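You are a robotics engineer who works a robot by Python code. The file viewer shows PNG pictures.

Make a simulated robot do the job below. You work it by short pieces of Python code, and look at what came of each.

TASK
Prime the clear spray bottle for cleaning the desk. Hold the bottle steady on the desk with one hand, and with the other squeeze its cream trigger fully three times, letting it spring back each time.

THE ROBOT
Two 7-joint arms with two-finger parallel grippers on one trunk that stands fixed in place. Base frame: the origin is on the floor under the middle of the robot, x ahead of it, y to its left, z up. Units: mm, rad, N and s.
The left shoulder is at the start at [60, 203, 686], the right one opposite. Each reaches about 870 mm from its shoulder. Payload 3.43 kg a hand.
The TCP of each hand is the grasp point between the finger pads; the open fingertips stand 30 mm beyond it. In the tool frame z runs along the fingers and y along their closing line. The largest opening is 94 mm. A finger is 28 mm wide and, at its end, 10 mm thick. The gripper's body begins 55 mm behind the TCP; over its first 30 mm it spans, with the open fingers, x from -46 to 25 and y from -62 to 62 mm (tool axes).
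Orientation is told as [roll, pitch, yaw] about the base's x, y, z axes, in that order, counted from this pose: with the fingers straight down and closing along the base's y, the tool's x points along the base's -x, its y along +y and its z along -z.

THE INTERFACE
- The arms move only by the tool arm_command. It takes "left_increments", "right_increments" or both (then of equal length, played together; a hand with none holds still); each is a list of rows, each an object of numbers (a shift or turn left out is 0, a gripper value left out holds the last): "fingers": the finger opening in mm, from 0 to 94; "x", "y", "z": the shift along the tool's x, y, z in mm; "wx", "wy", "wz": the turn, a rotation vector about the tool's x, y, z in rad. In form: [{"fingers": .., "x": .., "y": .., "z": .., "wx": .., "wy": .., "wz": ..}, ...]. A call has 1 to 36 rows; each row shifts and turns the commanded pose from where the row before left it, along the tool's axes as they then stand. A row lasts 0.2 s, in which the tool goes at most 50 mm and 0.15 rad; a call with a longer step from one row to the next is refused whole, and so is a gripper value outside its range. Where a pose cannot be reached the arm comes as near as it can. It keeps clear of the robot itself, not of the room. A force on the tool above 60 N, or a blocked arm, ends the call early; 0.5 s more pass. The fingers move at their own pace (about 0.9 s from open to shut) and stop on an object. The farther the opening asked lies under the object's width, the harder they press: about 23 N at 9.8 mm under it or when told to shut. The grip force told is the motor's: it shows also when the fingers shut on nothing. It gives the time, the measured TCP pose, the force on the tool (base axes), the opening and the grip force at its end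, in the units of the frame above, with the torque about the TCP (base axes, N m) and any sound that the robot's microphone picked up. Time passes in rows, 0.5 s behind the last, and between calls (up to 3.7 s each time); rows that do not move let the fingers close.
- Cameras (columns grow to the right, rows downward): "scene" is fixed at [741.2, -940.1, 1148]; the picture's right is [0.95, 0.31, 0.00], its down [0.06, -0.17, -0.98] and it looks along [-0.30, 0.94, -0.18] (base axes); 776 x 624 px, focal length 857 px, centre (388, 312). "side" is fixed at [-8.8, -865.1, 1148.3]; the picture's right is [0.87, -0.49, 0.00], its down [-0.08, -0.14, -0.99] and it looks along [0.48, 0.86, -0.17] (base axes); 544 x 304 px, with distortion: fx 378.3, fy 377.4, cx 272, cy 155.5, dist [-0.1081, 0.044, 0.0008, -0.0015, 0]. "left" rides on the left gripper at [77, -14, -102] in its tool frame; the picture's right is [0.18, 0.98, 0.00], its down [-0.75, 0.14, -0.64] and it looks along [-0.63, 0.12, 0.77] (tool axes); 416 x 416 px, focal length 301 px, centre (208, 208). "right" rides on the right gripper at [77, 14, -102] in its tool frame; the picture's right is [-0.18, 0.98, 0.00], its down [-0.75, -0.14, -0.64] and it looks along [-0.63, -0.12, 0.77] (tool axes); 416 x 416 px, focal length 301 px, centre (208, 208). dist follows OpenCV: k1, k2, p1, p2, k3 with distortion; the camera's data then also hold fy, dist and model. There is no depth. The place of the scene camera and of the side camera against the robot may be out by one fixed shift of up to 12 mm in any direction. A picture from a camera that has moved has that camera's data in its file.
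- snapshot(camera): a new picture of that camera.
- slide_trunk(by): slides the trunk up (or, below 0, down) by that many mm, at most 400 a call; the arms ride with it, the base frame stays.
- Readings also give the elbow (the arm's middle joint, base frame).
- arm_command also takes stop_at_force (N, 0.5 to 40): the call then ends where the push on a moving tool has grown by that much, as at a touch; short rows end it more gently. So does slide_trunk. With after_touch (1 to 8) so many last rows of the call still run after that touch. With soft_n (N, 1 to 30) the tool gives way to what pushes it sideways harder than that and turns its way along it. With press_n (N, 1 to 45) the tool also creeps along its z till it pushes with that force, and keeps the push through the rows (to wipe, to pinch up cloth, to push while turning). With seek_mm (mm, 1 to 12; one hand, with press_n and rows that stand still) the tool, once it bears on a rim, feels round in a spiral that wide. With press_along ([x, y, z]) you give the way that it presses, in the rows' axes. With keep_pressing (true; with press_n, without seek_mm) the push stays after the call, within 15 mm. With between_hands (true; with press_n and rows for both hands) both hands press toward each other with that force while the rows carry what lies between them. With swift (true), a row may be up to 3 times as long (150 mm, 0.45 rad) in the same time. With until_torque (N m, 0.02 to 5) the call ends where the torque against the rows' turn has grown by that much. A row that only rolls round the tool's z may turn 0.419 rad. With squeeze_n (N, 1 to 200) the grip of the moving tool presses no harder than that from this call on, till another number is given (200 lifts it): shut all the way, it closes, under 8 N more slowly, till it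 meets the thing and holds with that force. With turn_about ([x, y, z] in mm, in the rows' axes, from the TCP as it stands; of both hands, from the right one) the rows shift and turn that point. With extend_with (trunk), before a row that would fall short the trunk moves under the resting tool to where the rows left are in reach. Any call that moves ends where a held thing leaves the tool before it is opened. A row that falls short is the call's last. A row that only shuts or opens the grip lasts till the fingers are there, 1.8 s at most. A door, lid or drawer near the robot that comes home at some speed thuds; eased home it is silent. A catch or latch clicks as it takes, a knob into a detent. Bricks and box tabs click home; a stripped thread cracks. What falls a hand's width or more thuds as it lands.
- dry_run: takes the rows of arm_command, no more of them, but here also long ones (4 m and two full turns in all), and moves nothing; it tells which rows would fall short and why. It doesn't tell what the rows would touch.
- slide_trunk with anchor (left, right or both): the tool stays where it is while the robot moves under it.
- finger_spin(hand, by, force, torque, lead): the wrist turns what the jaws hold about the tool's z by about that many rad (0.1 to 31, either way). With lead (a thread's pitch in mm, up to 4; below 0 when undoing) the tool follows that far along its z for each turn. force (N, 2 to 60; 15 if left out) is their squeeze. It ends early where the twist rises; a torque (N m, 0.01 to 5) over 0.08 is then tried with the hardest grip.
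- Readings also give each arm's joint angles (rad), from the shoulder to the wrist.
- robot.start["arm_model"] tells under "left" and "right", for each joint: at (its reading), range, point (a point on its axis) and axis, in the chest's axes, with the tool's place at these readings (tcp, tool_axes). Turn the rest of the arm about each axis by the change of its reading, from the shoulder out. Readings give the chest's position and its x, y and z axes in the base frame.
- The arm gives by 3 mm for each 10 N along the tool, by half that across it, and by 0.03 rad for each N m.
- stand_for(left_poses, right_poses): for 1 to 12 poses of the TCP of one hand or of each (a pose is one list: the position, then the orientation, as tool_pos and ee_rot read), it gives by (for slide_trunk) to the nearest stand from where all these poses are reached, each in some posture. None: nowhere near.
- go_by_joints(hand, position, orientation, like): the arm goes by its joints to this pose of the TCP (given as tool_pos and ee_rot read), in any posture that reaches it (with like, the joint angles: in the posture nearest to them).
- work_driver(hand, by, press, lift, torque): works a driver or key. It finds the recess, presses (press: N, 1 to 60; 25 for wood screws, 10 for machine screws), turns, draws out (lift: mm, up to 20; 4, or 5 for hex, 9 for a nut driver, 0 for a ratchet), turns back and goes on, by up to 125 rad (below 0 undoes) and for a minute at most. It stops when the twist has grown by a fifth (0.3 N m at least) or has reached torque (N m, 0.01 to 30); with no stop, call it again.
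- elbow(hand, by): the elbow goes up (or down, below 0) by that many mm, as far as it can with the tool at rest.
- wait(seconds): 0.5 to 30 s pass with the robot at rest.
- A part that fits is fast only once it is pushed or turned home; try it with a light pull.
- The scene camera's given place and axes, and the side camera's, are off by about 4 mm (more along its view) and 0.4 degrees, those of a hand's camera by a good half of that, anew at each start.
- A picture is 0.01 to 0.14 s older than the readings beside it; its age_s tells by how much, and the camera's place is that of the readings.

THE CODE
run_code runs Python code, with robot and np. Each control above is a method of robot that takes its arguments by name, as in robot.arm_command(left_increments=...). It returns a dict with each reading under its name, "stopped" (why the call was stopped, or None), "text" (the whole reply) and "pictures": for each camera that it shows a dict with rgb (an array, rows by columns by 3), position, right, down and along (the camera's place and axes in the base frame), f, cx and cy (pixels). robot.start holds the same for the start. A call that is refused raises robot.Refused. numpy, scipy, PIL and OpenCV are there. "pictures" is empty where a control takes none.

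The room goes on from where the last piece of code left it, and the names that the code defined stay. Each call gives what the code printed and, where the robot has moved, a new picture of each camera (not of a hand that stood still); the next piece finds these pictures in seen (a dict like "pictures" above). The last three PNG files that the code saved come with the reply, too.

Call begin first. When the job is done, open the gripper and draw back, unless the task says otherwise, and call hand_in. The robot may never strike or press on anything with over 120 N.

Request:
begin()

```text
The code runs in /workdir/runs/start0.
clock: 0.0
left_tool_pos: [283.9, 129.9, 978.5]
left_ee_rot: [-0.002, 0.0, 0.0]
left_contact_force: [0.7, -0.2, 1.2]
left_ft_torque: [0.01, 0.01, 0.0]
left_width: 94.0
left_grasp_force: 0.0
left_joint angles: [-0.016, -0.054, 0.756, 1.405, -0.236, 2.011, 0.689]
left_elbow: [66.3, 296.9, 1019.0]
right_tool_pos: [287.7, -124.4, 976.0]
right_ee_rot: [0.001, 0.003, 0.001]
right_contact_force: [0.5, 0.2, 0.0]
right_ft_torque: [-0.03, 0.01, 0.01]
right_width: 94.1
right_grasp_force: 0.1
right_joint angles: [0.215, -0.044, 0.991, 1.401, -0.234, 2.0, 0.7]
right_elbow: [69.6, -293.4, 1021.4]
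trunk travel left (down, up): [-241.0, 9.0]
chest position: [0.7, -0.3, 684.8]
chest axes: [[1.0, -0.0002, -0.0012], [0.0002, 1.0, 0.0], [0.0012, 0.0, 1.0]]
at 0 s; pictures: scene, right, left, side
```

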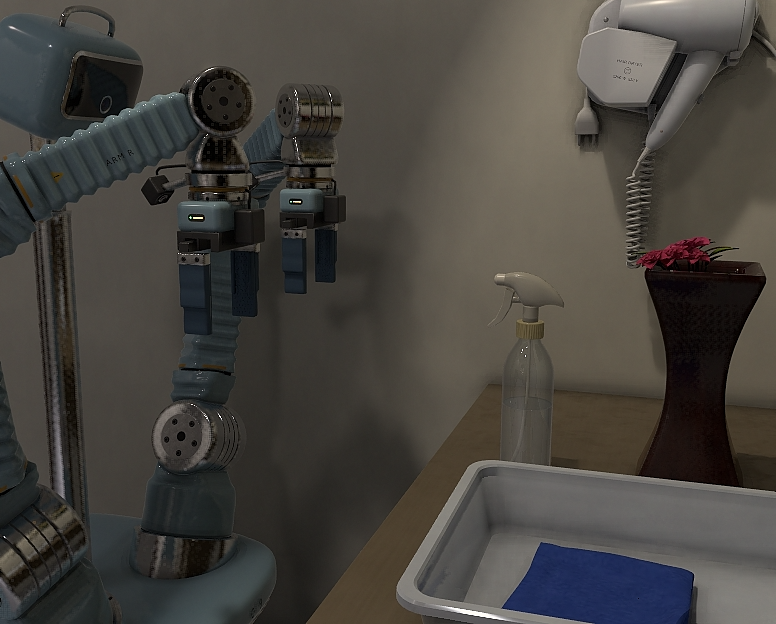

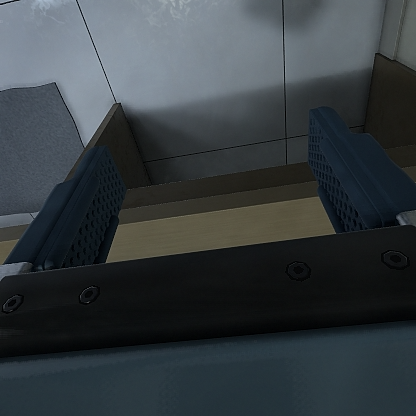

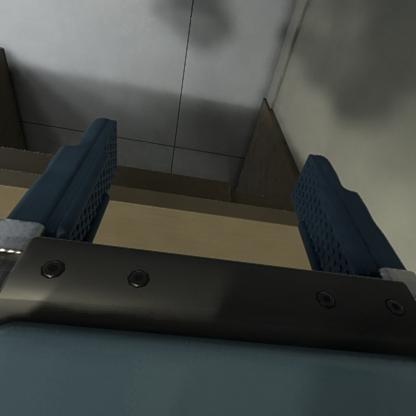

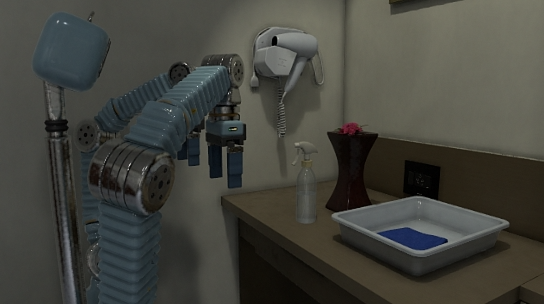

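```python
import numpy as np, cv2
from PIL import Image
S=robot.start
print(S.keys())
for k,v in S['pictures'].items():
    print(k,{a:(b if a!='rgb' else b.shape) for a,b in v.items()})
print(S['arm_model'])
def crop(p,box,s,name):
    im=Image.fromarray(p['rgb']).crop(box)
    im=im.resize((im.width*s,im.height*s),Image.BICUBIC)
    im.save(name)
crop(S['pictures']['scene'],(460,250,600,480),5,'a.png')
crop(S['pictures']['side'],(270,125,350,235),9,'b.png')
crop(S['pictures']['side'],(0,0,544,304),2,'c.png')
```

```text
dict_keys(['stopped', 'text', 'clock', 'left_tool_pos', 'left_ee_rot', 'left_contact_force', 'left_ft_torque', 'left_width', 'left_grasp_force', 'left_joint angles', 'left_elbow', 'right_tool_pos', 'right_ee_rot', 'right_contact_force', 'right_ft_torque', 'right_width', 'right_grasp_force', 'right_joint angles', 'right_elbow', 'trunk travel left (down, up)', 'chest position', 'chest axes', 'pictures', 'arm_model'])
scene {'position': array([ 741.2, -940.1, 1148. ]), 'right': array([0.951 , 0.3091, 0.    ]), 'down': array([ 0.0565, -0.1739, -0.9831]), 'along': array([-0.3039,  0.935 , -0.1828]), 'f': 857.2, 'cx': 388.0, 'cy': 312.0, 'age_s': 0.027, 'rgb': (624, 776, 3)}
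right {'position': array([ 211.1, -107.7, 1080.7]), 'right': array([ 1.854e-01,  9.826e-01, -4.000e-04]), 'down': array([ 0.7533, -0.1418,  0.6422]), 'along': array([ 0.6309, -0.1194, -0.7666]), 'f': 300.7, 'cx': 208.0, 'cy': 208.0, 'age_s': 0.033, 'rgb': (416, 416, 3)}
left {'position': array([ 207. ,  117.6, 1079.7]), 'right': array([-1.848e-01,  9.828e-01, -9.000e-04]), 'down': array([0.7548, 0.1426, 0.6403]), 'along': array([ 0.6294,  0.1176, -0.7682]), 'f': 300.7, 'cx': 208.0, 'cy': 208.0, 'age_s': 0.022, 'rgb': (416, 416, 3)}
side {'position': array([  -8.8, -865.1, 1148.3]), 'right': array([ 0.8723, -0.489 ,  0.    ]), 'down': array([-0.081 , -0.1445, -0.9862]), 'along': array([ 0.4823,  0.8602, -0.1656]), 'f': 378.3, 'cx': 272.0, 'cy': 155.5, 'fy': 377.4, 'dist': array([-0.1081,  0.044 ,  0.0008, -0.0015,  0.    ]), 'model': 'radial', 'age_s': 0.024, 'rgb': (304, 544, 3)}
{'left': {'at': [-0.01484, -0.05376, 0.75503, 1.40534, -0.23614, 2.00992, 0.68871], 'range': [[-2.25147, 2.25147], [-1.46608, 2.05949], [-2.56563, 2.56563], [0.03491, 2.56563], [-2.86234, 2.86234], [-2.00713, 2.00713], [-3.00197, 3.00197]], 'point': [[59.4, 147.3, -150.9], [59.2, 202.8, 1.1], [53.6, 238.1, 97.7], [66.5, 297.2, 333.0], [131.0, 255.1, 408.4], [281.3, 131.2, 500.4], [281.4, 131.1, 430.4]], 'axis': [[-0.0011, 0.3429, 0.9394], [0.0153, 0.9393, -0.3428], [0.0549, -0.3431, -0.9377], [0.6954, 0.6871, -0.2107], [-0.6977, 0.5752, -0.4269], [0.6358, 0.7718, 0.0008], [-0.002, 0.0006, 1.0]], 'slides': [False, False, False, False, False, False, False], 'tcp': [281.7, 131.0, 295.4], 'tool_axes': [[-1.0, 0.0004, -0.002], [0.0004, 1.0, -0.0006], [0.002, -0.0006, -1.0]]}, 'right': {'at': [0.21433, -0.04328, 0.99117, 1.4022, -0.2337, 2.00102, 0.70005], 'range': [[-2.25147, 2.25147], [-1.46608, 2.05949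], [-2.56563, 2.56563], [0.03491, 2.56563], [-2.86234, 2.86234], [-2.00713, 2.00713], [-3.00197, 3.00197]], 'point': [[59.4, -147.3, -150.9], [59.2, -202.8, 1.1], [54.7, -237.2, 98.1], [70.3, -293.7, 333.9], [134.8, -250.4, 408.5], [284.5, -124.2, 498.5], [284.6, -124.3, 428.5]], 'axis': [[0.0011, 0.3429, -0.9394], [0.2122, 0.9179, 0.3353], [-0.0434, -0.334, 0.9416], [-0.7006, 0.682, 0.2096], [0.6949, 0.5854, 0.4178], [-0.644, 0.765, -0.0008], [0.0011, -0.0001, -1.0]], 'slides': [False, False, False, False, False, False, False], 'tcp': [284.7, -124.3, 293.5], 'tool_axes': [[-1.0, 0.0003, -0.0011], [0.0003, 1.0, -0.0001], [0.0011, -0.0001, -1.0]]}}
at 0 s; pictures: a.png, b.png, c.png
```

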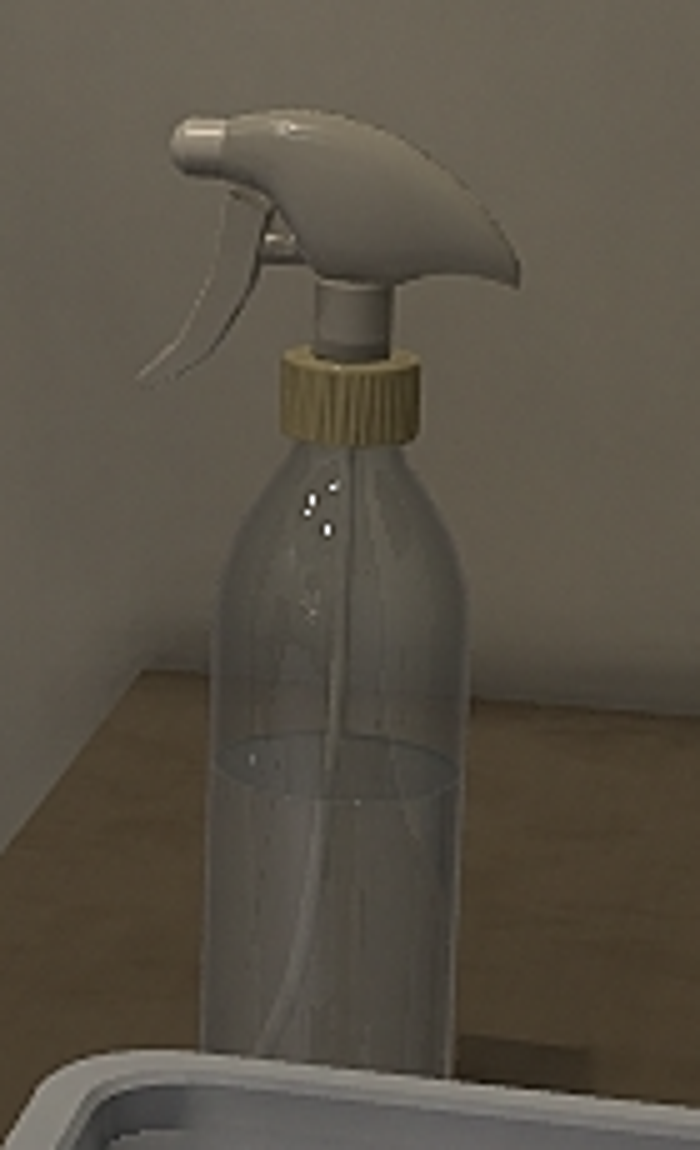

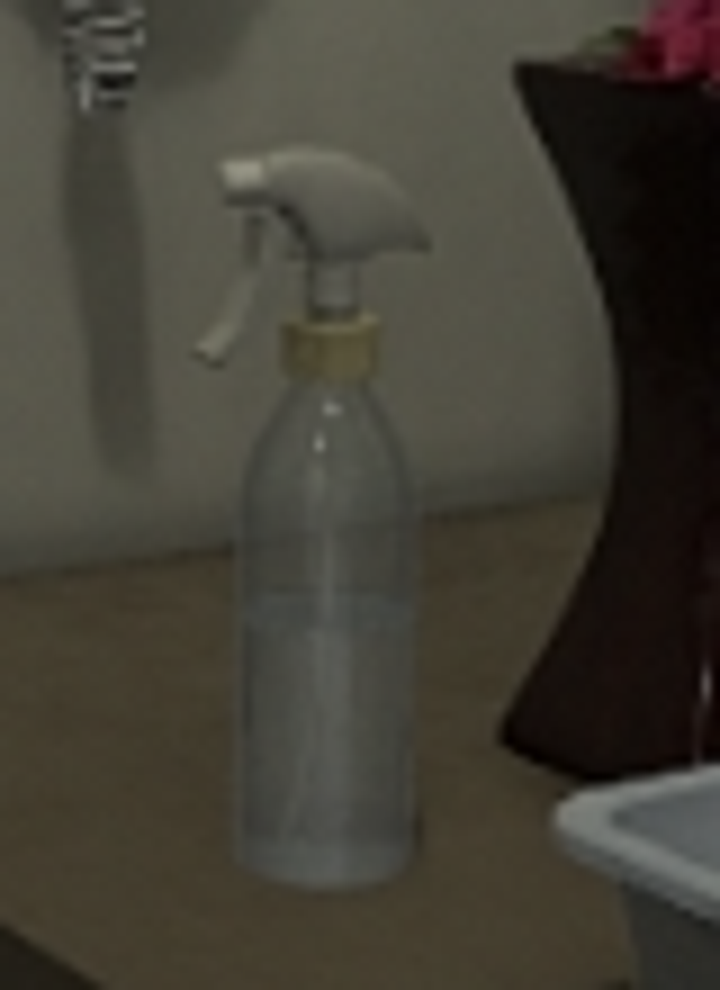

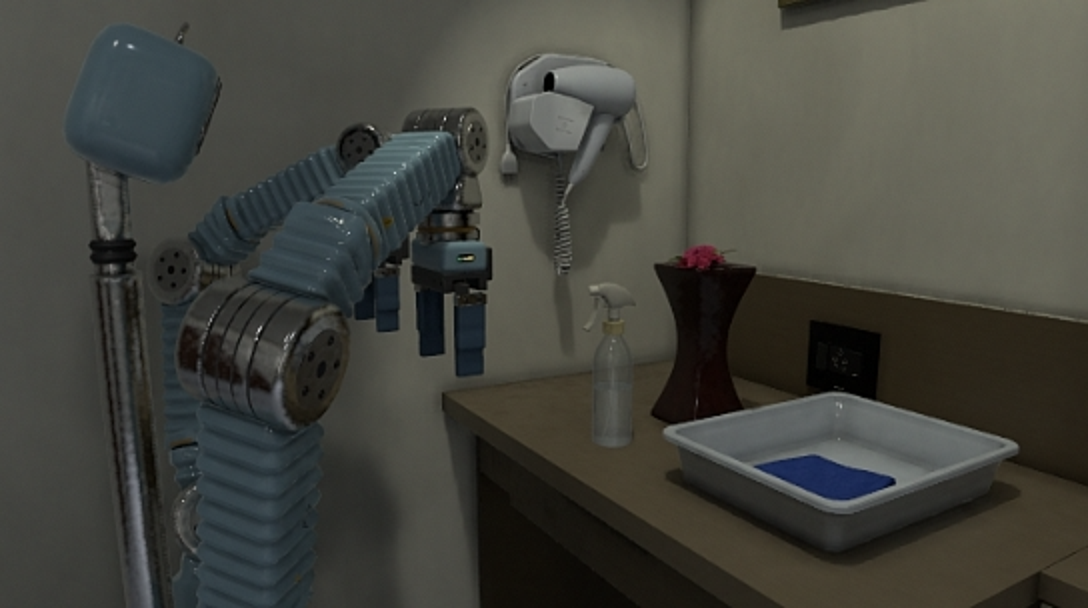

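```python
from scipy.spatial.transform import Rotation as Ro
np.set_printoptions(precision=3,suppress=True,linewidth=160)
def ray(p,u,v):
    fx=p['f'];fy=p.get('fy',fx)
    if 'dist' in p:
        K=np.array([[fx,0,p['cx']],[0,fy,p['cy']],[0,0,1.]])
        x,y=cv2.undistortPoints(np.array([[[u,v]]],float),K,np.array(p['dist']))[0,0]
    else:
        x,y=(u-p['cx'])/fx,(v-p['cy'])/fy
    d=x*np.array(p['right'])+y*np.array(p['down'])+np.array(p['along'])
    return np.array(p['position'],float),d/np.linalg.norm(d)
def proj(p,X):
    d=np.array(X,float)-p['position']
    x,y,z=d@p['right'],d@p['down'],d@p['along']
    x/=z;y/=z
    if 'dist' in p:
        k1,k2,p1,p2,k3=p['dist'];r2=x*x+y*y
        c=1+k1*r2+k2*r2*r2+k3*r2**3
        x,y=x*c+2*p1*x*y+p2*(r2+2*x*x),y*c+p1*(r2+2*y*y)+2*p2*x*y
    return np.array([p['cx']+p['f']*x,p['cy']+p.get('fy',p['f'])*y])
def tri(*rs):
    A=np.zeros((3,3));b=np.zeros(3)
    for o,d in rs:
        M=np.eye(3)-np.outer(d,d);A+=M;b+=M@o
    X=np.linalg.solve(A,b)
    return X,[round(float(np.linalg.norm(np.cross(X-o,d))),1) for o,d in rs]
def onz(r,z):
    o,d=r;return o+d*(z-o[2])/d[2]
sc=S['pictures']['scene'];sd=S['pictures']['side']
A=lambda u,v:ray(sc,460+u/5,250+v/5)
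B=lambda u,v:ray(sd,270+u/9,125+v/9)
for n,a,b in [('nozzle',(172,147),(226,178)),('tail',(520,287),(432,248)),('trigtip',(152,378),(205,358)),('collar',(351,398),(332,348)),('top',(300,110),(305,146)),('water',(338,765),(328,608))]:
    print(n,tri(A(*a),B(*b)))
print('desk corner',tri(ray(sc,489,384),ray(sd,221.5,196.5)))
print('tub corner',tri(ray(sc,474,463),ray(sd,334,214)))
print('tub corner2',tri(ray(sc,400,598),ray(sd,420,255)))
print('vase top l',tri(ray(sc,644,270),ray(sd,327.5,132.3)))
print('cord end',tri(ray(sc,634,266),ray(sd,281,136.5)))
print('plug',tri(ray(sc,587,148),ray(sd,254.5,88)))
print('R finger',tri(ray(sc,198,334),ray(sd,235,187.5)))
```

```text
nozzle (array([ 558.028,   14.304, 1004.856]), [1.5, 1.5])
tail (array([637.123,  14.018, 976.854]), [1.6, 1.6])
trigtip (array([553.62 ,  18.794, 948.891]), [2.8, 2.8])
collar (array([599.971,  16.2  , 947.922]), [2.5, 2.5])
top (array([ 586.965,   13.763, 1013.882]), [2.3, 2.3])
water (array([599.657,  15.63 , 861.918]), [2.1, 2.1])
desk corner (array([481.549, 386.094, 776.551]), [3.5, 3.5])
tub corner (array([ 572.876, -147.251,  845.898]), [0.3, 0.3])
tub corner2 (array([ 577.583, -411.423,  838.357]), [2.8, 2.8])
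vase top l (array([ 718.984,   76.548, 1020.206]), [4.3, 4.3])
cord end (array([699.364, 330.047, 987.263]), [0.8, 0.8])
plug (array([ 621.082,  389.141, 1159.457]), [4.7, 4.7])
R finger (array([ 288.714, -181.161,  961.412]), [3.3, 3.3])
at 0 s; pictures: none, as the robot has not moved
```

```python
from scipy.optimize import least_squares
o,d=B(328,888); 
for zz in (765,770,775): print('bottom front',onz((o,d),zz))
for zz in (770,):
    for n,uv in [('vase base l',(325.5,207.5)),('vase base',(340,212)),('desk edge',(320,268)),('desk edge',(221.5,196.5)),('wall-desk',(290,186.7)),('wall-desk',(335,180.5))]:
        print(n,onz(ray(sd,*uv),zz))
    for n,uv in [('desk edge',(310,622)),('desk edge',(489,384)),('wall-desk',(660,398)),('wall-desk',(770,408)),('vase base l',(638,474))]:
        print('sc',n,onz(ray(sc,*uv),zz))
print('width',np.linalg.norm(onz(A(212,765),862)-onz(A(463,765),862)))
AM=S['arm_model']
R0=np.diag([-1.,1,-1])
def Rof(rpy): return Ro.from_euler('xyz',rpy).as_matrix()@R0
def rpyof(R): return Ro.from_matrix(R@R0.T).as_euler('xyz')
chest=np.array(S['chest position']);CA=np.array(S['chest axes']).T
def fk(h,q,ch=None):
    m=AM[h];R=np.eye(3);t=np.zeros(3);pts=[]
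    ch=chest if ch is None else ch
    for i in range(7):
        p=np.array(m['point'][i]);a=np.array(m['axis'][i]);a=a/np.linalg.norm(a)
        pts.append(R@p+t)
        Ri=Ro.from_rotvec(a*(q[i]-m['at'][i])).as_matrix()
        t=R@(p-Ri@p)+t;R=R@Ri
    tcp=R@np.array(m['tcp'])+t
    Rt=R@np.array(m['tool_axes']).T
    return CA@tcp+ch,CA@Rt,np.array([CA@p+ch for p in pts])
for h in('left','right'):
    p,R,pts=fk(h,S[h+'_joint angles']);print(p,rpyof(R),pts[3])
def ik(h,P,R,q0,elb=None,w=0.02,ch=None):
    rg=np.array(AM[h]['range'])
    def f(q):
        p,Rq,pts=fk(h,q,ch)
        r=[p-P,200*Ro.from_matrix(Rq@R.T).as_rotvec()]
        r.append(w*(pts[3]-elb) if elb is not None else 0.3*(q-q0))
        return np.concatenate(r)
    s=least_squares(f,np.clip(q0,rg[:,0]+.02,rg[:,1]-.02),bounds=(rg[:,0]+.01,rg[:,1]-.01))
    p,Rq,pts=fk(h,s.x,ch)
    return s.x,np.linalg.norm(s.fun[:6]),pts
def Rdir(az,pitch=0,up=1):
    z=np.array([np.cos(az)*np.cos(pitch),np.sin(az)*np.cos(pitch),-np.sin(pitch)])
    x=np.array([0,0,1.])*up;x=x-z*(x@z);x/=np.linalg.norm(x)
    return np.column_stack([x,np.cross(z,x),z])
rng=np.random.default_rng(0)
def explore(h,P,R,n=40,ch=None):
    rg=np.array(AM[h]['range']);out=[]
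    for i in range(n):
        q,e,pts=ik(h,P,R,rng.uniform(rg[:,0],rg[:,1]),ch=ch)
        if e<1: out.append((q,pts))
    out.sort(key=lambda a:a[1][3][2])
    for q,pts in out: print(np.round(q,2),'elb',pts[3].round(),'margin',np.minimum(q-rg[:,0],rg[:,1]-q).min().round(2))
print('left');explore('left',np.array([600,16,840.]),Rdir(np.radians(-50),0.15),25)
print('right');explore('right',np.array([585,16,955.]),Rdir(np.radians(90)),25)
```

```text
bottom front [600.328  13.085 765.   ]
bottom front [592.382   1.63  770.   ]
bottom front [584.437  -9.826 775.   ]
vase base l [736.463 100.175 770.   ]
vase base [747.459  38.103 770.   ]
desk edge [ 457.122 -248.844  770.   ]
desk edge [485.59  395.772 770.   ]
wall-desk [782.612 397.328 770.   ]
wall-desk [1010.43   393.122  770.   ]
sc desk edge [ 481.395 -347.479  770.   ]
sc desk edge [474.692 422.785 770.   ]
sc wall-desk [745.944 424.034 770.   ]
sc wall-desk [904.103 419.192 770.   ]
sc vase base l [724.929  77.506 770.   ]
width 58.32344049230594
[282.195 130.33  980.16 ] [-0.    -0.001 -0.002] [  67.523  296.856 1017.732]
[ 285.971 -124.776  978.35 ] [ 0.001 -0.002 -0.002] [  71.124 -293.977 1018.633]
left
[ 0.26  1.96  2.56  1.87  0.9  -1.48 -0.  ] elb [384. 228. 569.] margin 0.01
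[ 0.64  1.49  1.98  1.87 -1.93  0.91 -2.81] elb [353. 384. 664.] margin 0.19
[ 0.72  1.28  1.82  1.87 -1.84  0.68 -2.71] elb [329. 415. 721.] margin 0.3
[ 2.04 -1.46  1.19  1.87 -0.61 -1.76 -1.53] elb [243. -50. 834.] margin 0.01
[ 2.02 -1.4   1.23  1.87  2.48  1.72  1.55] elb [236. -45. 851.] margin 0.07
[ 0.7   0.65  1.27  1.87 -2.85  0.02 -1.21] elb [248. 399. 898.] margin 0.01
[ 0.7   0.65  1.27  1.87  0.25 -0.02  1.97] elb [248. 399. 898.] margin 0.69
[ 0.69  0.64  1.25  1.87  2.85  0.02 -0.62] elb [247. 397. 901.] margin 0.01
[ 0.69  0.64  1.25  1.87  2.68  0.02 -0.45] elb [246. 397. 902.] margin 0.19
[ 0.69  0.63  1.25  1.87 -0.51 -0.02  2.75] elb [246. 397. 902.] margin 0.25
[ 0.69  0.63  1.25  1.87 -0.58 -0.02  2.82] elb [246. 396. 902.] margin 0.19
[ 0.69  0.63  1.24  1.87 -0.66 -0.02  2.9 ] elb [246. 396. 903.] margin 0.1
[ 0.68  0.63  1.24  1.87 -0.75 -0.02  2.99] elb [245. 396. 903.] margin 0.01
[ 0.68  0.62  1.22  1.87 -1.04 -0.04 -2.99] elb [244. 394. 907.] margin 0.01
[ 0.46  0.43  0.85  1.87 -1.41 -0.26 -2.46] elb [219. 351. 954.] margin 0.54
[0.25 0.36 0.58 1.87 1.75 0.37 0.73] elb [210. 326. 971.] margin 0.69
[-0.09  0.32  0.16  1.87 -1.36 -0.5  -2.35] elb [199. 293. 988.] margin 0.66
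[-0.15  0.31  0.09  1.87 -1.36 -0.52 -2.34] elb [198. 288. 990.] margin 0.66
[-0.27  0.31 -0.05  1.87  1.8   0.56  0.82] elb [196. 278. 994.] margin 0.69
[ 2.01 -0.63  1.9   1.87  1.99  1.05  1.04] elb [ 181.  129. 1000.] margin 0.24
[ 2.04 -0.59  1.95  1.87 -1.17 -1.01 -2.12] elb [ 181.  142. 1003.] margin 0.21
[-1.04  0.52 -1.08  1.87 -1.21 -0.93 -2.15] elb [ 181.  165. 1007.] margin 0.69
right
[ 0.13  1.6   2.56  1.17  1.77 -1.41 -0.5 ] elb [ 403. -234.  697.] margin 0.01
[ 0.13  1.6   2.56  1.17  1.77 -1.41 -0.5 ] elb [ 403. -234.  697.] margin 0.01
[ 0.3   1.43  2.18  1.17 -0.97  1.17  2.54] elb [ 390. -295.  726.] margin 0.39
[ 0.37  1.32  1.98  1.17  2.42 -1.06 -0.71] elb [ 378. -320.  750.] margin 0.44
[ 0.39  1.26  1.9   1.17  2.54 -1.02 -0.76] elb [ 372. -329.  763.] margin 0.33
[ 0.4   1.24  1.86  1.17  2.59 -1.01 -0.79] elb [ 369. -332.  768.] margin 0.28
[ 0.41  1.18  1.77  1.17 -0.42  0.98  2.28] elb [ 362. -339.  783.] margin 0.72
[ 0.43  1.03  1.54  1.17 -0.08  0.94  2.09] elb [ 343. -347.  820.] margin 0.91
[0.41 0.9  1.31 1.17 0.23 0.95 1.91] elb [ 326. -345.  854.] margin 1.06
[ 0.4   0.87  1.26  1.17 -2.85 -0.95 -1.26] elb [ 323. -344.  860.] margin 0.01
[0.33 0.77 1.04 1.17 0.54 1.01 1.74] elb [ 308. -332.  888.] margin 1.0
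[0.23 0.68 0.78 1.17 0.77 1.08 1.63] elb [ 295. -315.  912.] margin 0.93
[ 0.22  0.68  0.77  1.17 -2.36 -1.08 -1.51] elb [ 295. -315.  913.] margin 0.5
[0.13 0.63 0.58 1.17 0.92 1.14 1.57] elb [ 288. -301.  926.] margin 0.87
[-0.73  0.77 -1.05  1.17  1.86  1.74  1.46] elb [ 269. -147.  955.] margin 0.27
[-0.7   0.74 -0.97  1.17  1.8   1.7   1.45] elb [ 268. -156.  957.] margin 0.31
[-0.33  0.58 -0.23  1.17  1.37  1.4   1.45] elb [ 269. -235.  958.] margin 0.6
at 0 s; pictures: none, as the robot has not moved
```

```python
st=dict(S)
def upd(r):
    global st,chest,CA
    st.update({k:v for k,v in r.items()})
    if 'chest position' in r: chest=np.array(r['chest position']);CA=np.array(r['chest axes']).T
    return r
def show(r,hs=('left','right')):
    print('t',r.get('clock'),'stopped',r.get('stopped'))
    for h in hs:
        print(' ',h,'pos',r[h+'_tool_pos'],'rot',r[h+'_ee_rot'],'F',r[h+'_contact_force'],'T',r[h+'_ft_torque'],'w',r[h+'_width'],'g',r[h+'_grasp_force'],'elb',r[h+'_elbow'])
    ex=[l for l in r['text'].split('\n') if not l.startswith(('left_','right_','clock','trunk travel','chest'))]
    if ex: print('  ',ex)
def pose(h): return np.array(st[h+'_tool_pos'],float),Rof(st[h+'_ee_rot'])
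def jpath(h,q1,n=8):
    q0=np.array(st[h+'_joint angles'])
    for t in np.linspace(0,1,n+1):
        p,R,pts=fk(h,q0+(q1-q0)*t)
        print(round(t,2),'tcp',p.round(),'z',R[:,2].round(2),'x',R[:,0].round(2),'elb',pts[3].round(),'wr',pts[5].round())
PR=np.array([585,-110,985.]);RR=Rdir(np.radians(90))
q,e,pts=ik('right',PR,RR,np.array([0.33,0.77,1.04,1.17,0.54,1.01,1.74]),elb=np.array([290,-330,900.]))
print(q,e,pts[3]);jpath('right',q);qR=q
print(rpyof(RR))
```

```text
[0.366 0.621 0.715 0.997 0.807 1.391 1.716] 0.020181047755598765 [ 275.947 -346.983  913.311]
0.0 tcp [ 286. -125.  978.] z [ 0.  0. -1.] x [-1.  0. -0.] elb [  71. -294. 1019.] wr [ 286. -125. 1183.]
0.12 tcp [ 315. -108.  974.] z [-0.07  0.19 -0.98] x [-0.99  0.11  0.1 ] elb [ 100. -301. 1014.] wr [ 330. -148. 1174.]
0.25 tcp [345. -93. 973.] z [-0.14  0.38 -0.91] x [-0.95  0.2   0.23] elb [ 129. -308. 1007.] wr [ 373. -172. 1161.]
0.38 tcp [377. -82. 976.] z [-0.19  0.56 -0.81] x [-0.88  0.28  0.39] elb [ 157. -314.  998.] wr [ 415. -196. 1142.]
0.5 tcp [413. -75. 980.] z [-0.21  0.71 -0.67] x [-0.76  0.31  0.57] elb [ 183. -321.  986.] wr [ 455. -220. 1118.]
0.62 tcp [451. -74. 985.] z [-0.2   0.83 -0.51] x [-0.61  0.31  0.73] elb [ 209. -328.  971.] wr [ 492. -245. 1091.]
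0.75 tcp [494. -79. 989.] z [-0.16  0.93 -0.34] x [-0.42  0.25  0.87] elb [ 233. -335.  954.] wr [ 527. -269. 1059.]
0.88 tcp [538. -91. 989.] z [-0.09  0.98 -0.17] x [-0.21  0.14  0.97] elb [ 255. -341.  935.] wr [ 558. -292. 1024.]
1.0 tcp [ 585. -110.  985.] z [-0.  1. -0.] x [0. 0. 1.] elb [ 276. -347.  913.] wr [ 585. -315.  985.]
solution.py:74: UserWarning: Gimbal lock detected. Setting third angle to zero since it is not possible to uniquely determine all angles.
[1.571 1.571 0.   ]
at 0 s; pictures: none, as the robot has not moved
```

```python
import warnings;warnings.filterwarnings('ignore')
print(Rof(rpyof(RR))-RR)
r=upd(robot.go_by_joints(hand='right',position=PR.tolist(),orientation=rpyof(RR).tolist(),like=qR.tolist()))
show(r);print(pose('right')[1],r['right_joint angles'])
```

```text
[[-0.  0. -0.]
 [ 0.  0.  0.]
 [ 0.  0.  0.]]
Traceback (most recent call last):
  File "code5", line 4, in <module>
    r=upd(robot.go_by_joints(hand='right',position=PR.tolist(),orientation=rpyof(RR).tolist(),like=qR.tolist()))
          ~~~~~~~~~~~~~~~~~~^^^^^^^^^^^^^^^^^^^^^^^^^^^^^^^^^^^^^^^^^^^^^^^^^^^^^^^^^^^^^^^^^^^^^^^^^^^^^^^^^^^
Refused: it found no way there; nothing moved
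at 0 s; pictures: scene, side
```

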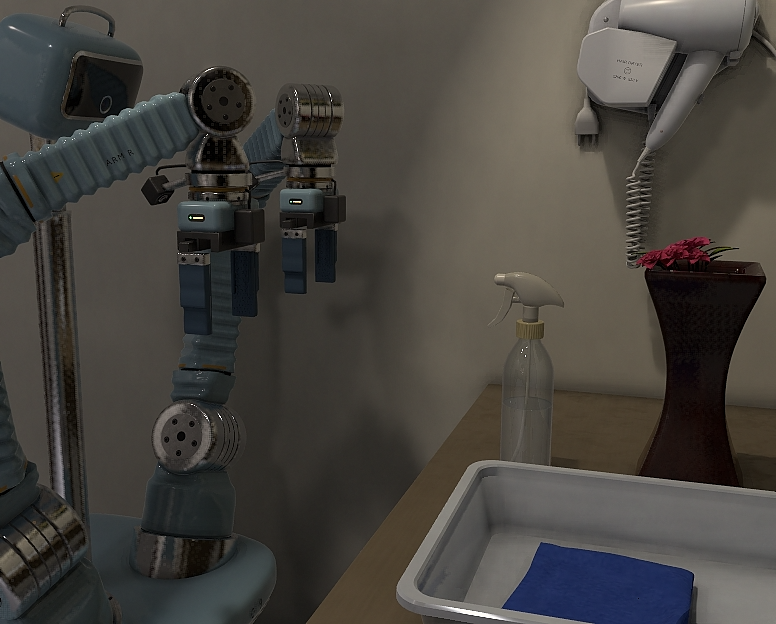

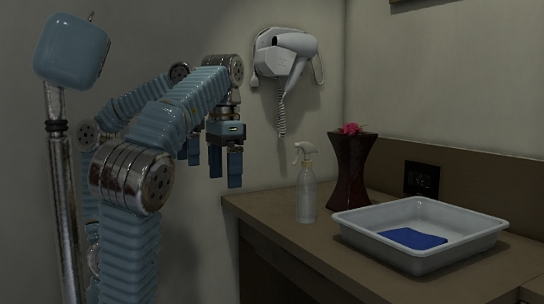

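```python
def mkrows(P0,R0_,P1,R1,step=30,astep=0.1,n=None,fingers=None):
    rv=Ro.from_matrix(R0_.T@R1).as_rotvec()
    if n is None: n=max(1,int(np.ceil(max(np.linalg.norm(P1-P0)/step,np.linalg.norm(rv)/astep))))
    rows=[];R=R0_.copy()
    for i in range(n):
        d=R.T@(P1-P0)/n
        row=dict(x=float(d[0]),y=float(d[1]),z=float(d[2]),wx=float(rv[0]/n),wy=float(rv[1]/n),wz=float(rv[2]/n))
        if fingers is not None: row['fingers']=float(fingers)
        rows.append(row);R=R@Ro.from_rotvec(rv/n).as_matrix()
    return rows
def dry(h,P,R,**k):
    rows=mkrows(*pose(h),np.array(P,float),R,**k)
    r=robot.dry_run(**{h+'_increments':rows});print(len(rows),r['text']);return r
def move(h,P,R=None,step=30,astep=0.1,n=None,fingers=None,**k):
    P0,Rc=pose(h)
    rows=mkrows(P0,Rc,np.array(P,float),Rc if R is None else R,step,astep,n,fingers)
    r=upd(robot.arm_command(**{h+'_increments':rows},**k));show(r,(h,));return r
r=dry('right',PR,RR);print(r.keys())
print(robot.stand_for(right_poses=[PR.tolist()+rpyof(RR).tolist()])['text'])
```

```text
21 right hand would fall short: row 4 (row 4: joint 6 at its end (1 is at the shoulder); short by 14.0 mm and 0.105 rad; another posture of the arm reaches the last pose; with extend_with the robot looks for a place from which the rows are in reach)
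dict_keys(['stopped', 'text', 'right hand would fall short', 'pictures'])
by: 0.0
at 0 s; pictures: scene, side
```

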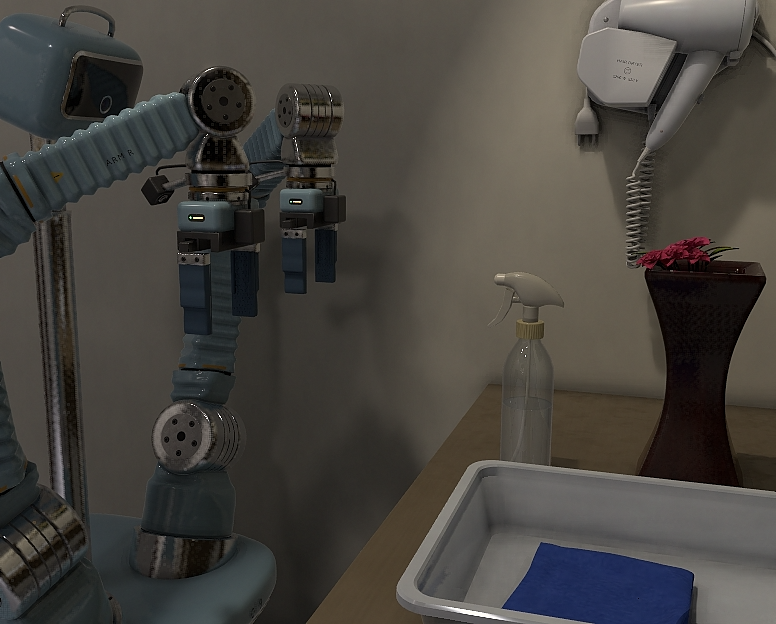

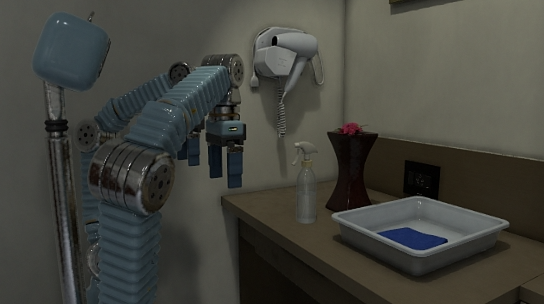

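```python
def rows_from(poses):
    rows=[]
    for (Pa,Ra),(Pb,Rb) in zip(poses[:-1],poses[1:]):
        rows+=mkrows(Pa,Ra,Pb,Rb,step=45,astep=0.14)
    return rows
def jposes(h,qs,n=8):
    q0=np.array(st[h+'_joint angles']);out=[pose(h)]
    for q1 in qs:
        for t in np.linspace(0,1,n+1)[1:]:
            p,R,pts=fk(h,q0+(q1-q0)*t);out.append((p,R))
        q0=q1
    return out
qm=np.array([0.3,0.25,0.95,1.3,0.1,1.5,1.1])
jpath('right',qm,4)
ps=jposes('right',[qm,qR],10);ps[-1]=(PR,RR)
for p,R in ps: print(p.round(),R[:,2].round(2))
rows=rows_from(ps);print(len(rows))
print(robot.dry_run(right_increments=rows)['text'])
```

```text
0.0 tcp [ 286. -125.  978.] z [ 0.  0. -1.] x [-1.  0. -0.] elb [  71. -294. 1019.] wr [ 286. -125. 1183.]
0.25 tcp [ 320. -103.  970.] z [-0.01  0.17 -0.98] x [-1.    0.09  0.03] elb [  97. -300. 1015.] wr [ 323. -138. 1172.]
0.5 tcp [354. -82. 966.] z [-0.03  0.35 -0.94] x [-0.98  0.18  0.09] elb [ 121. -305. 1010.] wr [ 359. -153. 1158.]
0.75 tcp [388. -63. 964.] z [-0.03  0.51 -0.86] x [-0.94  0.27  0.19] elb [ 146. -312. 1002.] wr [ 394. -167. 1141.]
1.0 tcp [424. -49. 965.] z [-0.02  0.65 -0.76] x [-0.88  0.34  0.32] elb [ 169. -318.  992.] wr [ 428. -182. 1120.]
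[ 288. -124.  976.] [-0.  0. -1.]
[ 300. -116.  975.] [-0.    0.07 -1.  ]
[ 313. -107.  972.] [-0.01  0.14 -0.99]
[327. -98. 969.] [-0.02  0.21 -0.98]
[340. -90. 967.] [-0.02  0.28 -0.96]
[354. -82. 966.] [-0.03  0.35 -0.94]
[367. -74. 965.] [-0.03  0.41 -0.91]
[381. -67. 964.] [-0.03  0.48 -0.88]
[395. -60. 964.] [-0.03  0.54 -0.84]
[409. -54. 964.] [-0.03  0.6  -0.8 ]
[424. -49. 965.] [-0.02  0.65 -0.76]
[437. -49. 968.] [-0.05  0.71 -0.7 ]
[451. -51. 971.] [-0.07  0.77 -0.63]
[465. -54. 975.] [-0.08  0.82 -0.56]
[481. -58. 978.] [-0.09  0.87 -0.48]
[497. -64. 981.] [-0.09  0.91 -0.4 ]
[514. -70. 983.] [-0.09  0.94 -0.32]
[531. -78. 985.] [-0.07  0.97 -0.24]
[549. -88. 986.] [-0.05  0.99 -0.16]
[567. -98. 986.] [-0.03  1.   -0.08]
[ 585. -110.  985.] [ 0.  1. -0.]
20
every row is in reach
at 0 s; pictures: scene, side
```

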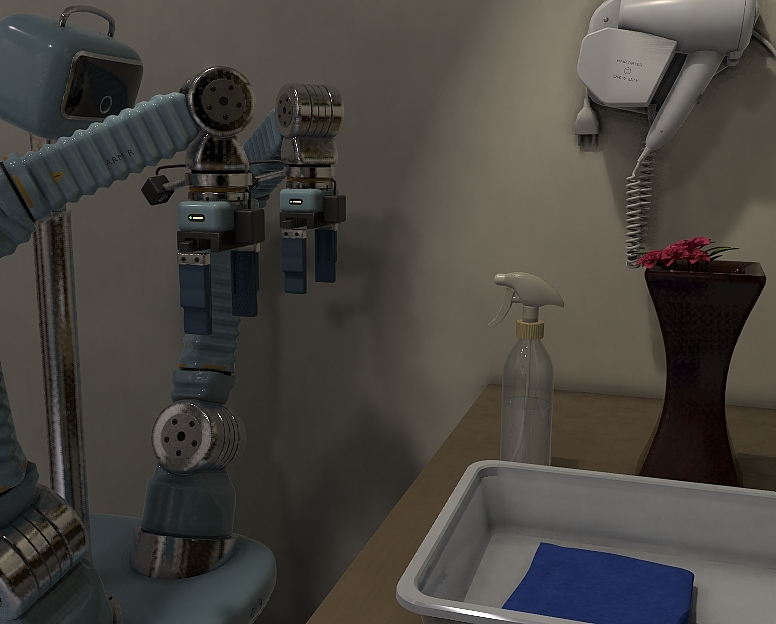

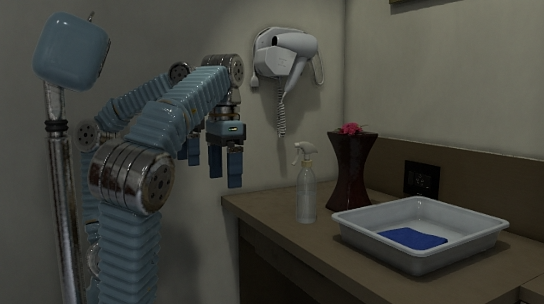

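```python
n=len(ps)
ps2=[(p+np.array([0,-30*np.sin(np.pi*i/(n-1)),0]),R) for i,(p,R) in enumerate(ps)]
rows=rows_from(ps2)
d=robot.dry_run(right_increments=rows)['text'];print(d)
if 'every row' in d:
    r=upd(robot.arm_command(right_increments=rows));show(r);print(pose('right')[1],r['right_joint angles'])
```

```text
every row is in reach
t 4.5 stopped None
  left pos [283.6, 129.8, 979.0] rot [-0.002, 0.002, 0.0] F [0.5, 0.2, 0.6] T [-0.03, 0.01, -0.01] w 94.0 g 0.0 elb [66.4, 297.0, 1016.7]
  right pos [583.9, -110.9, 986.5] rot [1.312, 1.567, -0.261] F [0.1, -0.7, -0.2] T [-0.01, 0.0, 0.01] w 94.1 g 0.0 elb [273.4, -352.3, 913.0]
   ["right joints allow a turn about the tool's z of: [1.222, -5.411]"]
[[-0.004  1.     0.002]
 [ 0.001 -0.002  1.   ]
 [ 1.     0.004 -0.001]] [0.396, 0.621, 0.777, 1.009, 0.771, 1.37, 1.728]
at 4 s; pictures: scene, right, side
```

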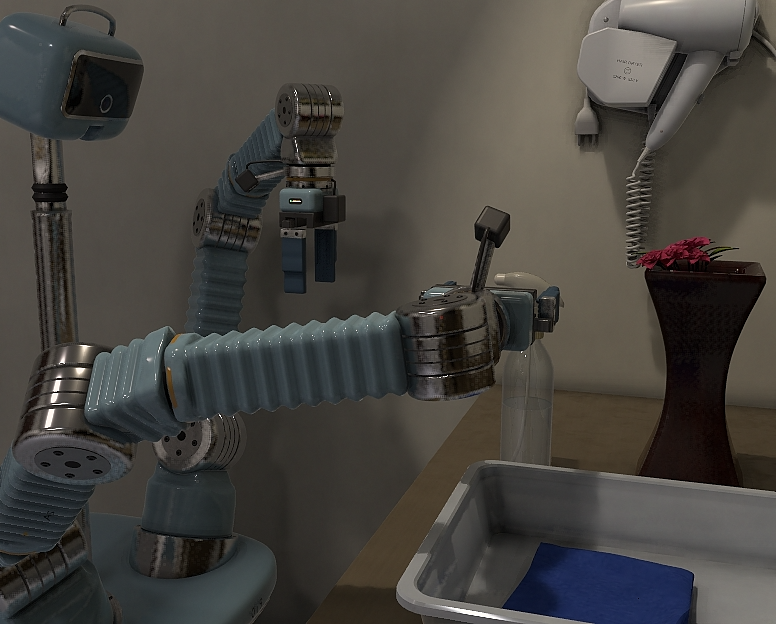

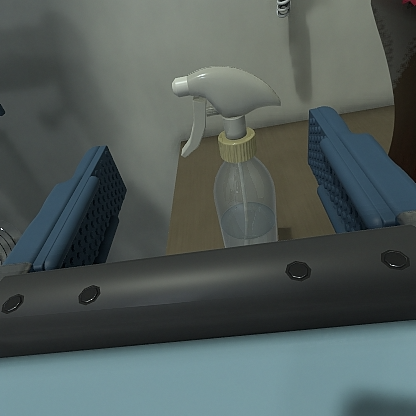

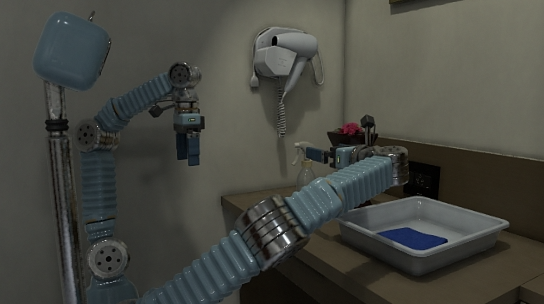

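```python
V1=seen['right']
print({k:v for k,v in V1.items() if k!='rgb'})
crop(V1,(160,55,300,255),6,'a.png')
for n,X in dict(nozzle=(558,14.3,1004.9),tail=(637.1,14,976.9),trig=(553.6,18.8,948.9),collar=(600,16.2,947.9),water=(599.7,15.6,861.9)).items():
    print(n,(proj(V1,X)-[160,55])*6)
```

```text
{'position': array([ 597.9, -213. , 1065.1]), 'right': array([ 0.984, -0.004, -0.18 ]), 'down': array([-0.141, -0.641, -0.754]), 'along': array([-0.112,  0.767, -0.631]), 'f': 300.7, 'cx': 208.0, 'cy': 208.0, 'age_s': 0.041}
nozzle [ 43.443 130.739]
tail [715.592 241.925]
trig [121.354 533.02 ]
collar [448.182 493.077]
water [510.091 956.684]
at 4 s; pictures: a.png
```

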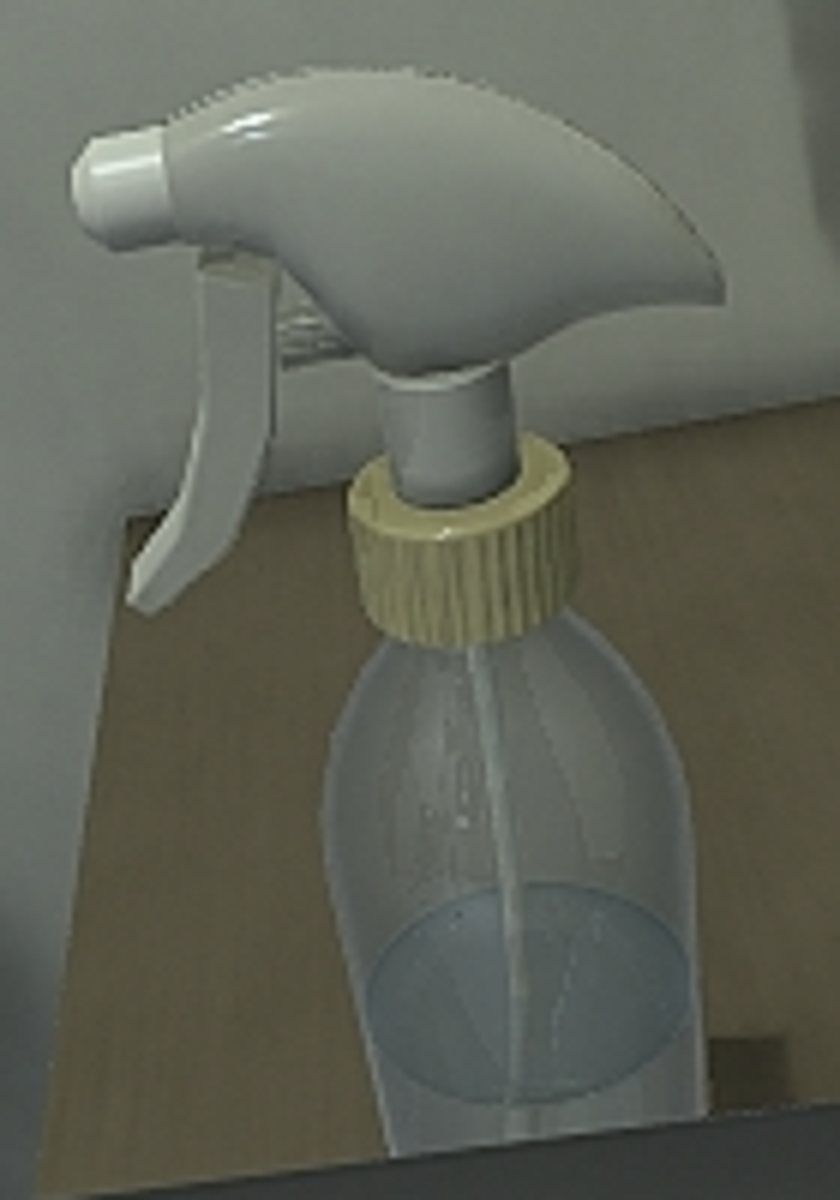

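```python
P2=np.array([575,-40,1085.]);R2=Rdir(np.radians(75),0.6)
ps=[pose('right'),(np.array([580,-105,1060.]),Rdir(np.radians(82),0.25)),(P2,R2)]
rows=rows_from(ps);rows=mkrows(*ps[0],*ps[1],step=25,astep=0.08)+mkrows(*ps[1],*ps[2],step=25,astep=0.08)
d=robot.dry_run(right_increments=rows)['text'];print(d)
if 'every row' in d:
    r=upd(robot.arm_command(right_increments=rows));show(r);print(r['right_joint angles'])
    V2=robot.snapshot(camera='right')['pictures']['right']
    crop(V2,(120,60,320,260),5,'a.png')
```

```text
right hand would fall short: row 6, 7, 8, 9 (row 6: the arm is stretched; short by 12.0 mm and 0.07 rad; no clear posture reaches the last pose from here; it does with the tool turned by [0.297, -0.297, -0.314] rad about the base axes; with extend_with the robot looks for a place from which the rows are in reach)
at 4 s; pictures: scene, side
```

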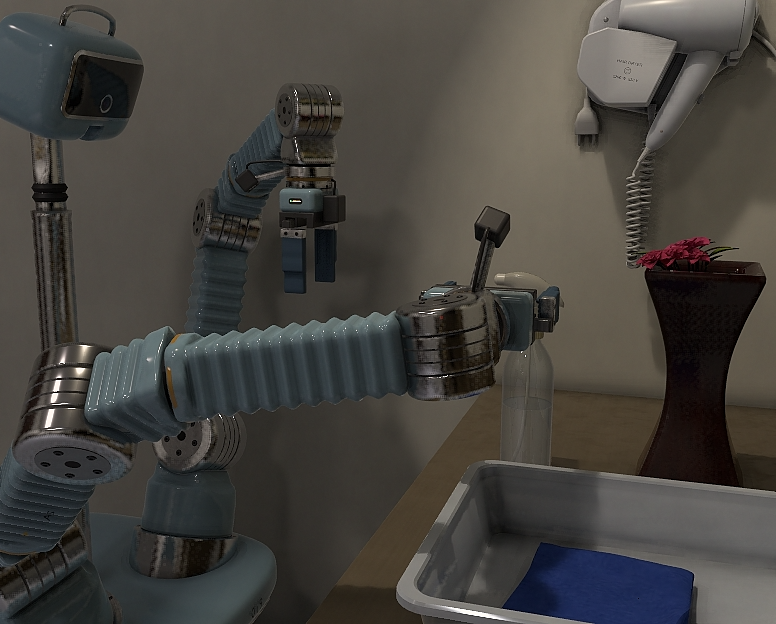

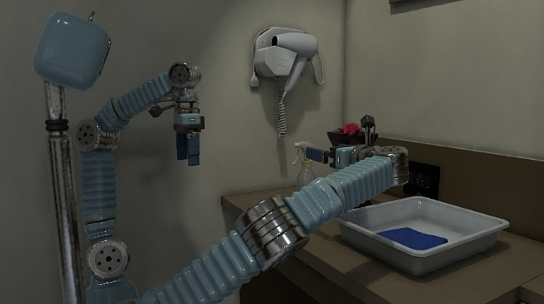

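```python
P2=np.array([565,-15,1070.]);R2=Rdir(np.radians(40),0.35)
ps=[pose('right'),(np.array([560,-105,1060.]),Rdir(np.radians(70),0.15)),(P2,R2)]
rows=mkrows(*ps[0],*ps[1],step=25,astep=0.08)+mkrows(*ps[1],*ps[2],step=25,astep=0.08)
d=robot.dry_run(right_increments=rows)['text'];print(d)
if 'every row' in d:
    r=upd(robot.arm_command(right_increments=rows));show(r);print(r['right_joint angles'])
    V2=robot.snapshot(camera='right')['pictures']['right']
    crop(V2,(120,100,320,300),5,'a.png')
```

```text
every row is in reach
t 8.2 stopped None
  left pos [283.6, 130.3, 978.8] rot [-0.002, 0.002, 0.0] F [0.6, 0.6, 0.6] T [-0.01, 0.0, 0.01] w 94.0 g 0.0 elb [65.9, 297.5, 1017.6]
  right pos [563.0, -14.1, 1070.0] rot [0.004, 1.218, -2.439] F [0.3, -0.3, -0.3] T [-0.02, -0.01, -0.03] w 94.1 g 0.0 elb [162.7, -279.3, 1006.5]
   ["right joints allow a turn about the tool's z of: [0.175, -6.283]"]
[-0.253, 0.223, 0.391, 1.227, -0.175, 0.7, 2.927]
at 8 s; pictures: scene, right, side, a.png
```

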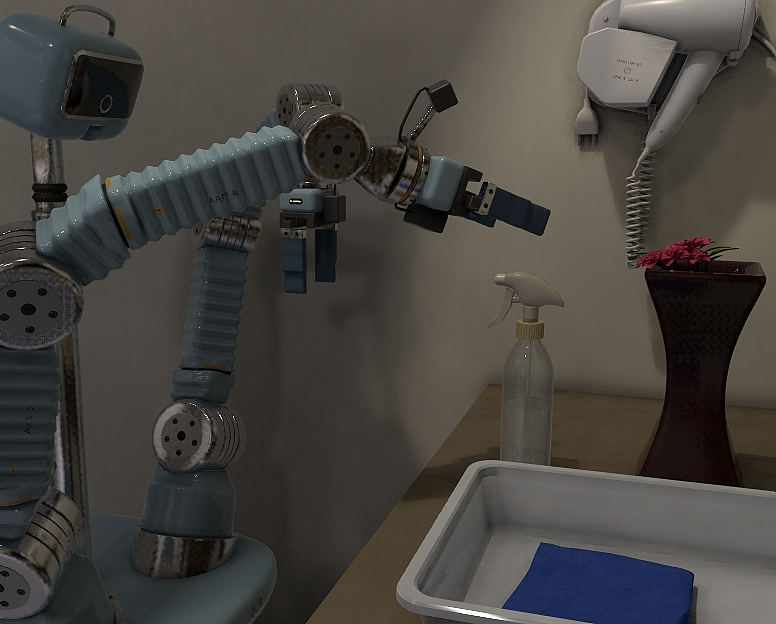

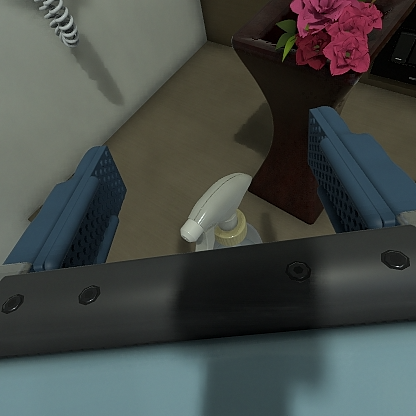

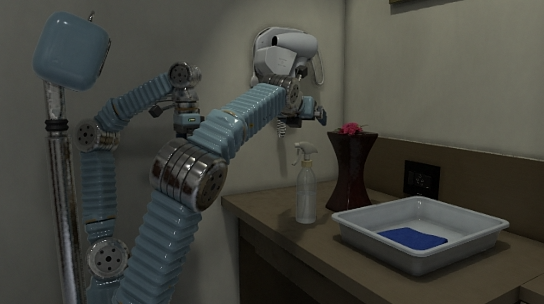

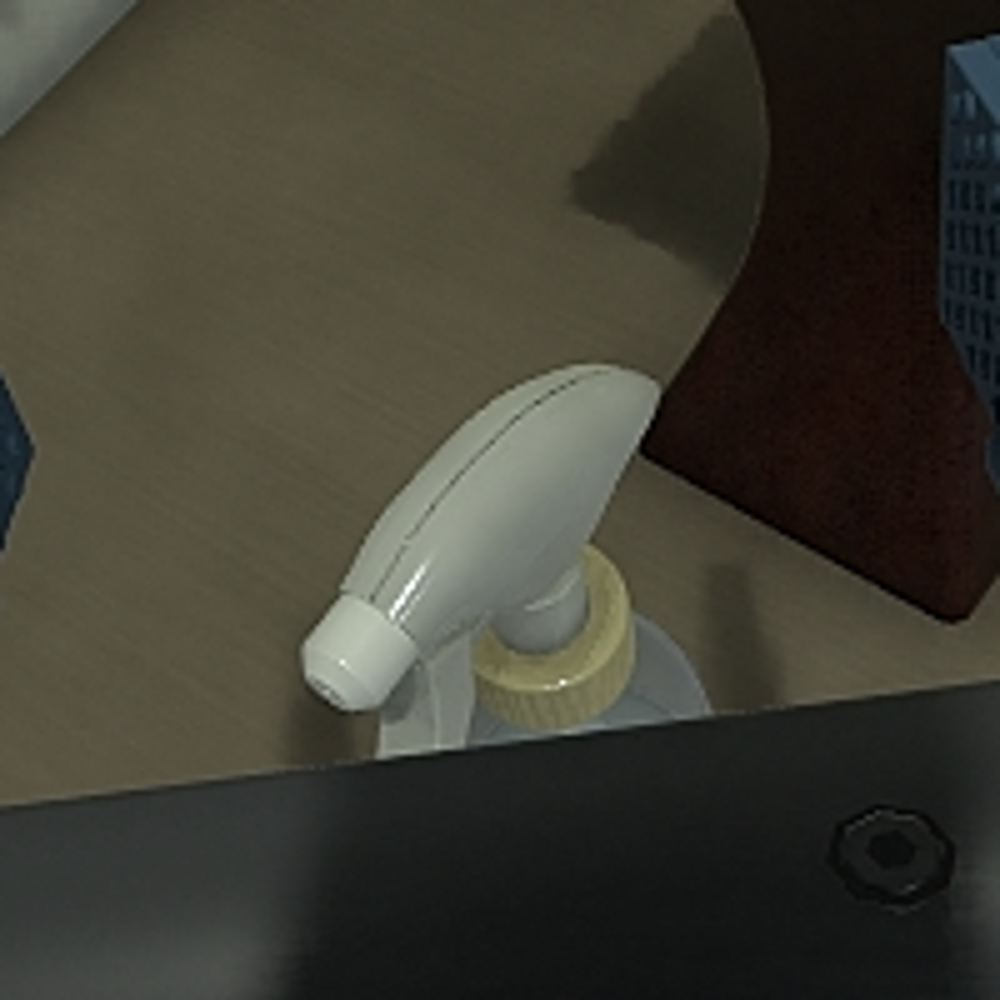

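```python
C1=lambda u,v:ray(V1,160+u/6,55+v/6)
C2=lambda u,v:ray(V2,120+u/5,100+v/5)
noz=tri(C1(72,188),C2(327,692));print('nozzle',noz)
tail=tri(C1(724,298),C2(660,392));print('tail',tail)
col=tri(C1(460,484),C2(546,612));print('collar top',col)
print('heading',np.degrees(np.arctan2(*(tail[0]-noz[0])[[1,0]])))
# seam points with profile heights
for uv,z in [((372,600),1006),((440,500),1011),((520,415),1005)]: print(onz(C2(*uv),z))
y0=col[0][1]
def ony(r,y):
    o,d=r;return o+d*(y-o[1])/d[1]
for n,uv,dy in [('trig top front',(202,280),-6),('trig front',(205,400),-6),('trig front',(185,505),-6),('trig tip',(130,600),-6),('trig tip b',(150,612),-6),('trig back',(272,440),-6),('trig back',(232,545),-6),('collar top L',(350,500),0),('collar top R',(570,466),0),('collar top near',(445,538),-16),('collar bot near',(460,648),-16),('neck top near',(440,388),-9),('neck R top',(510,365),0),('neck L',(385,400),0),('under tail',(600,315),-6),('water L',(368,1010),0),('water R',(692,975),0)]:
    print(n,ony(C1(*uv),y0+dy))
print('wall',onz(ray(V2,207,41),772),onz(ray(V2,100,148),772))
print('vase',onz(C2(642,452),772),onz(C2(955,622),772))
print('cord end',tri(ray(V1,283,15),ray(V2,72,43)))
```

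```text
nozzle (array([559.108,  18.822, 996.491]), [0.2, 0.2])
tail (array([638.734,  17.474, 968.162]), [0.2, 0.2])
collar top (array([601.892,  18.308, 947.912]), [0.1, 0.1])
heading -0.9703494840273685
[ 570.961   17.407 1006.   ]
[ 586.121   16.106 1011.   ]
[ 605.45    17.455 1005.   ]
trig top front [573.182  12.308 984.472]
trig front [570.241  12.308 968.911]
trig front [564.404  12.308 954.667]
trig tip [553.556  12.308 941.696]
trig tip b [555.899  12.308 939.286]
trig back [577.844  12.308 961.808]
trig back [569.501  12.308 947.549]
collar top L [586.381  18.308 948.264]
collar top R [617.102  18.308 947.787]
collar top near [598.666   2.308 948.635]
collar bot near [598.595   2.308 931.507]
neck top near [600.742   9.308 966.267]
neck R top [610.427  18.308 963.751]
neck L [593.351  18.308 961.935]
under tail [622.051  12.308 970.884]
water L [574.07   18.308 851.729]
water R [630.04   18.308 849.569]
wall [1022.864  390.523  772.   ] [666.172 389.352 772.   ]
vase [726.733  89.832 772.   ] [722.597 -18.588 772.   ]
cord end (array([701.654, 333.097, 976.112]), [0.0, 0.0])
at 8 s; pictures: none, as the robot has not moved
```

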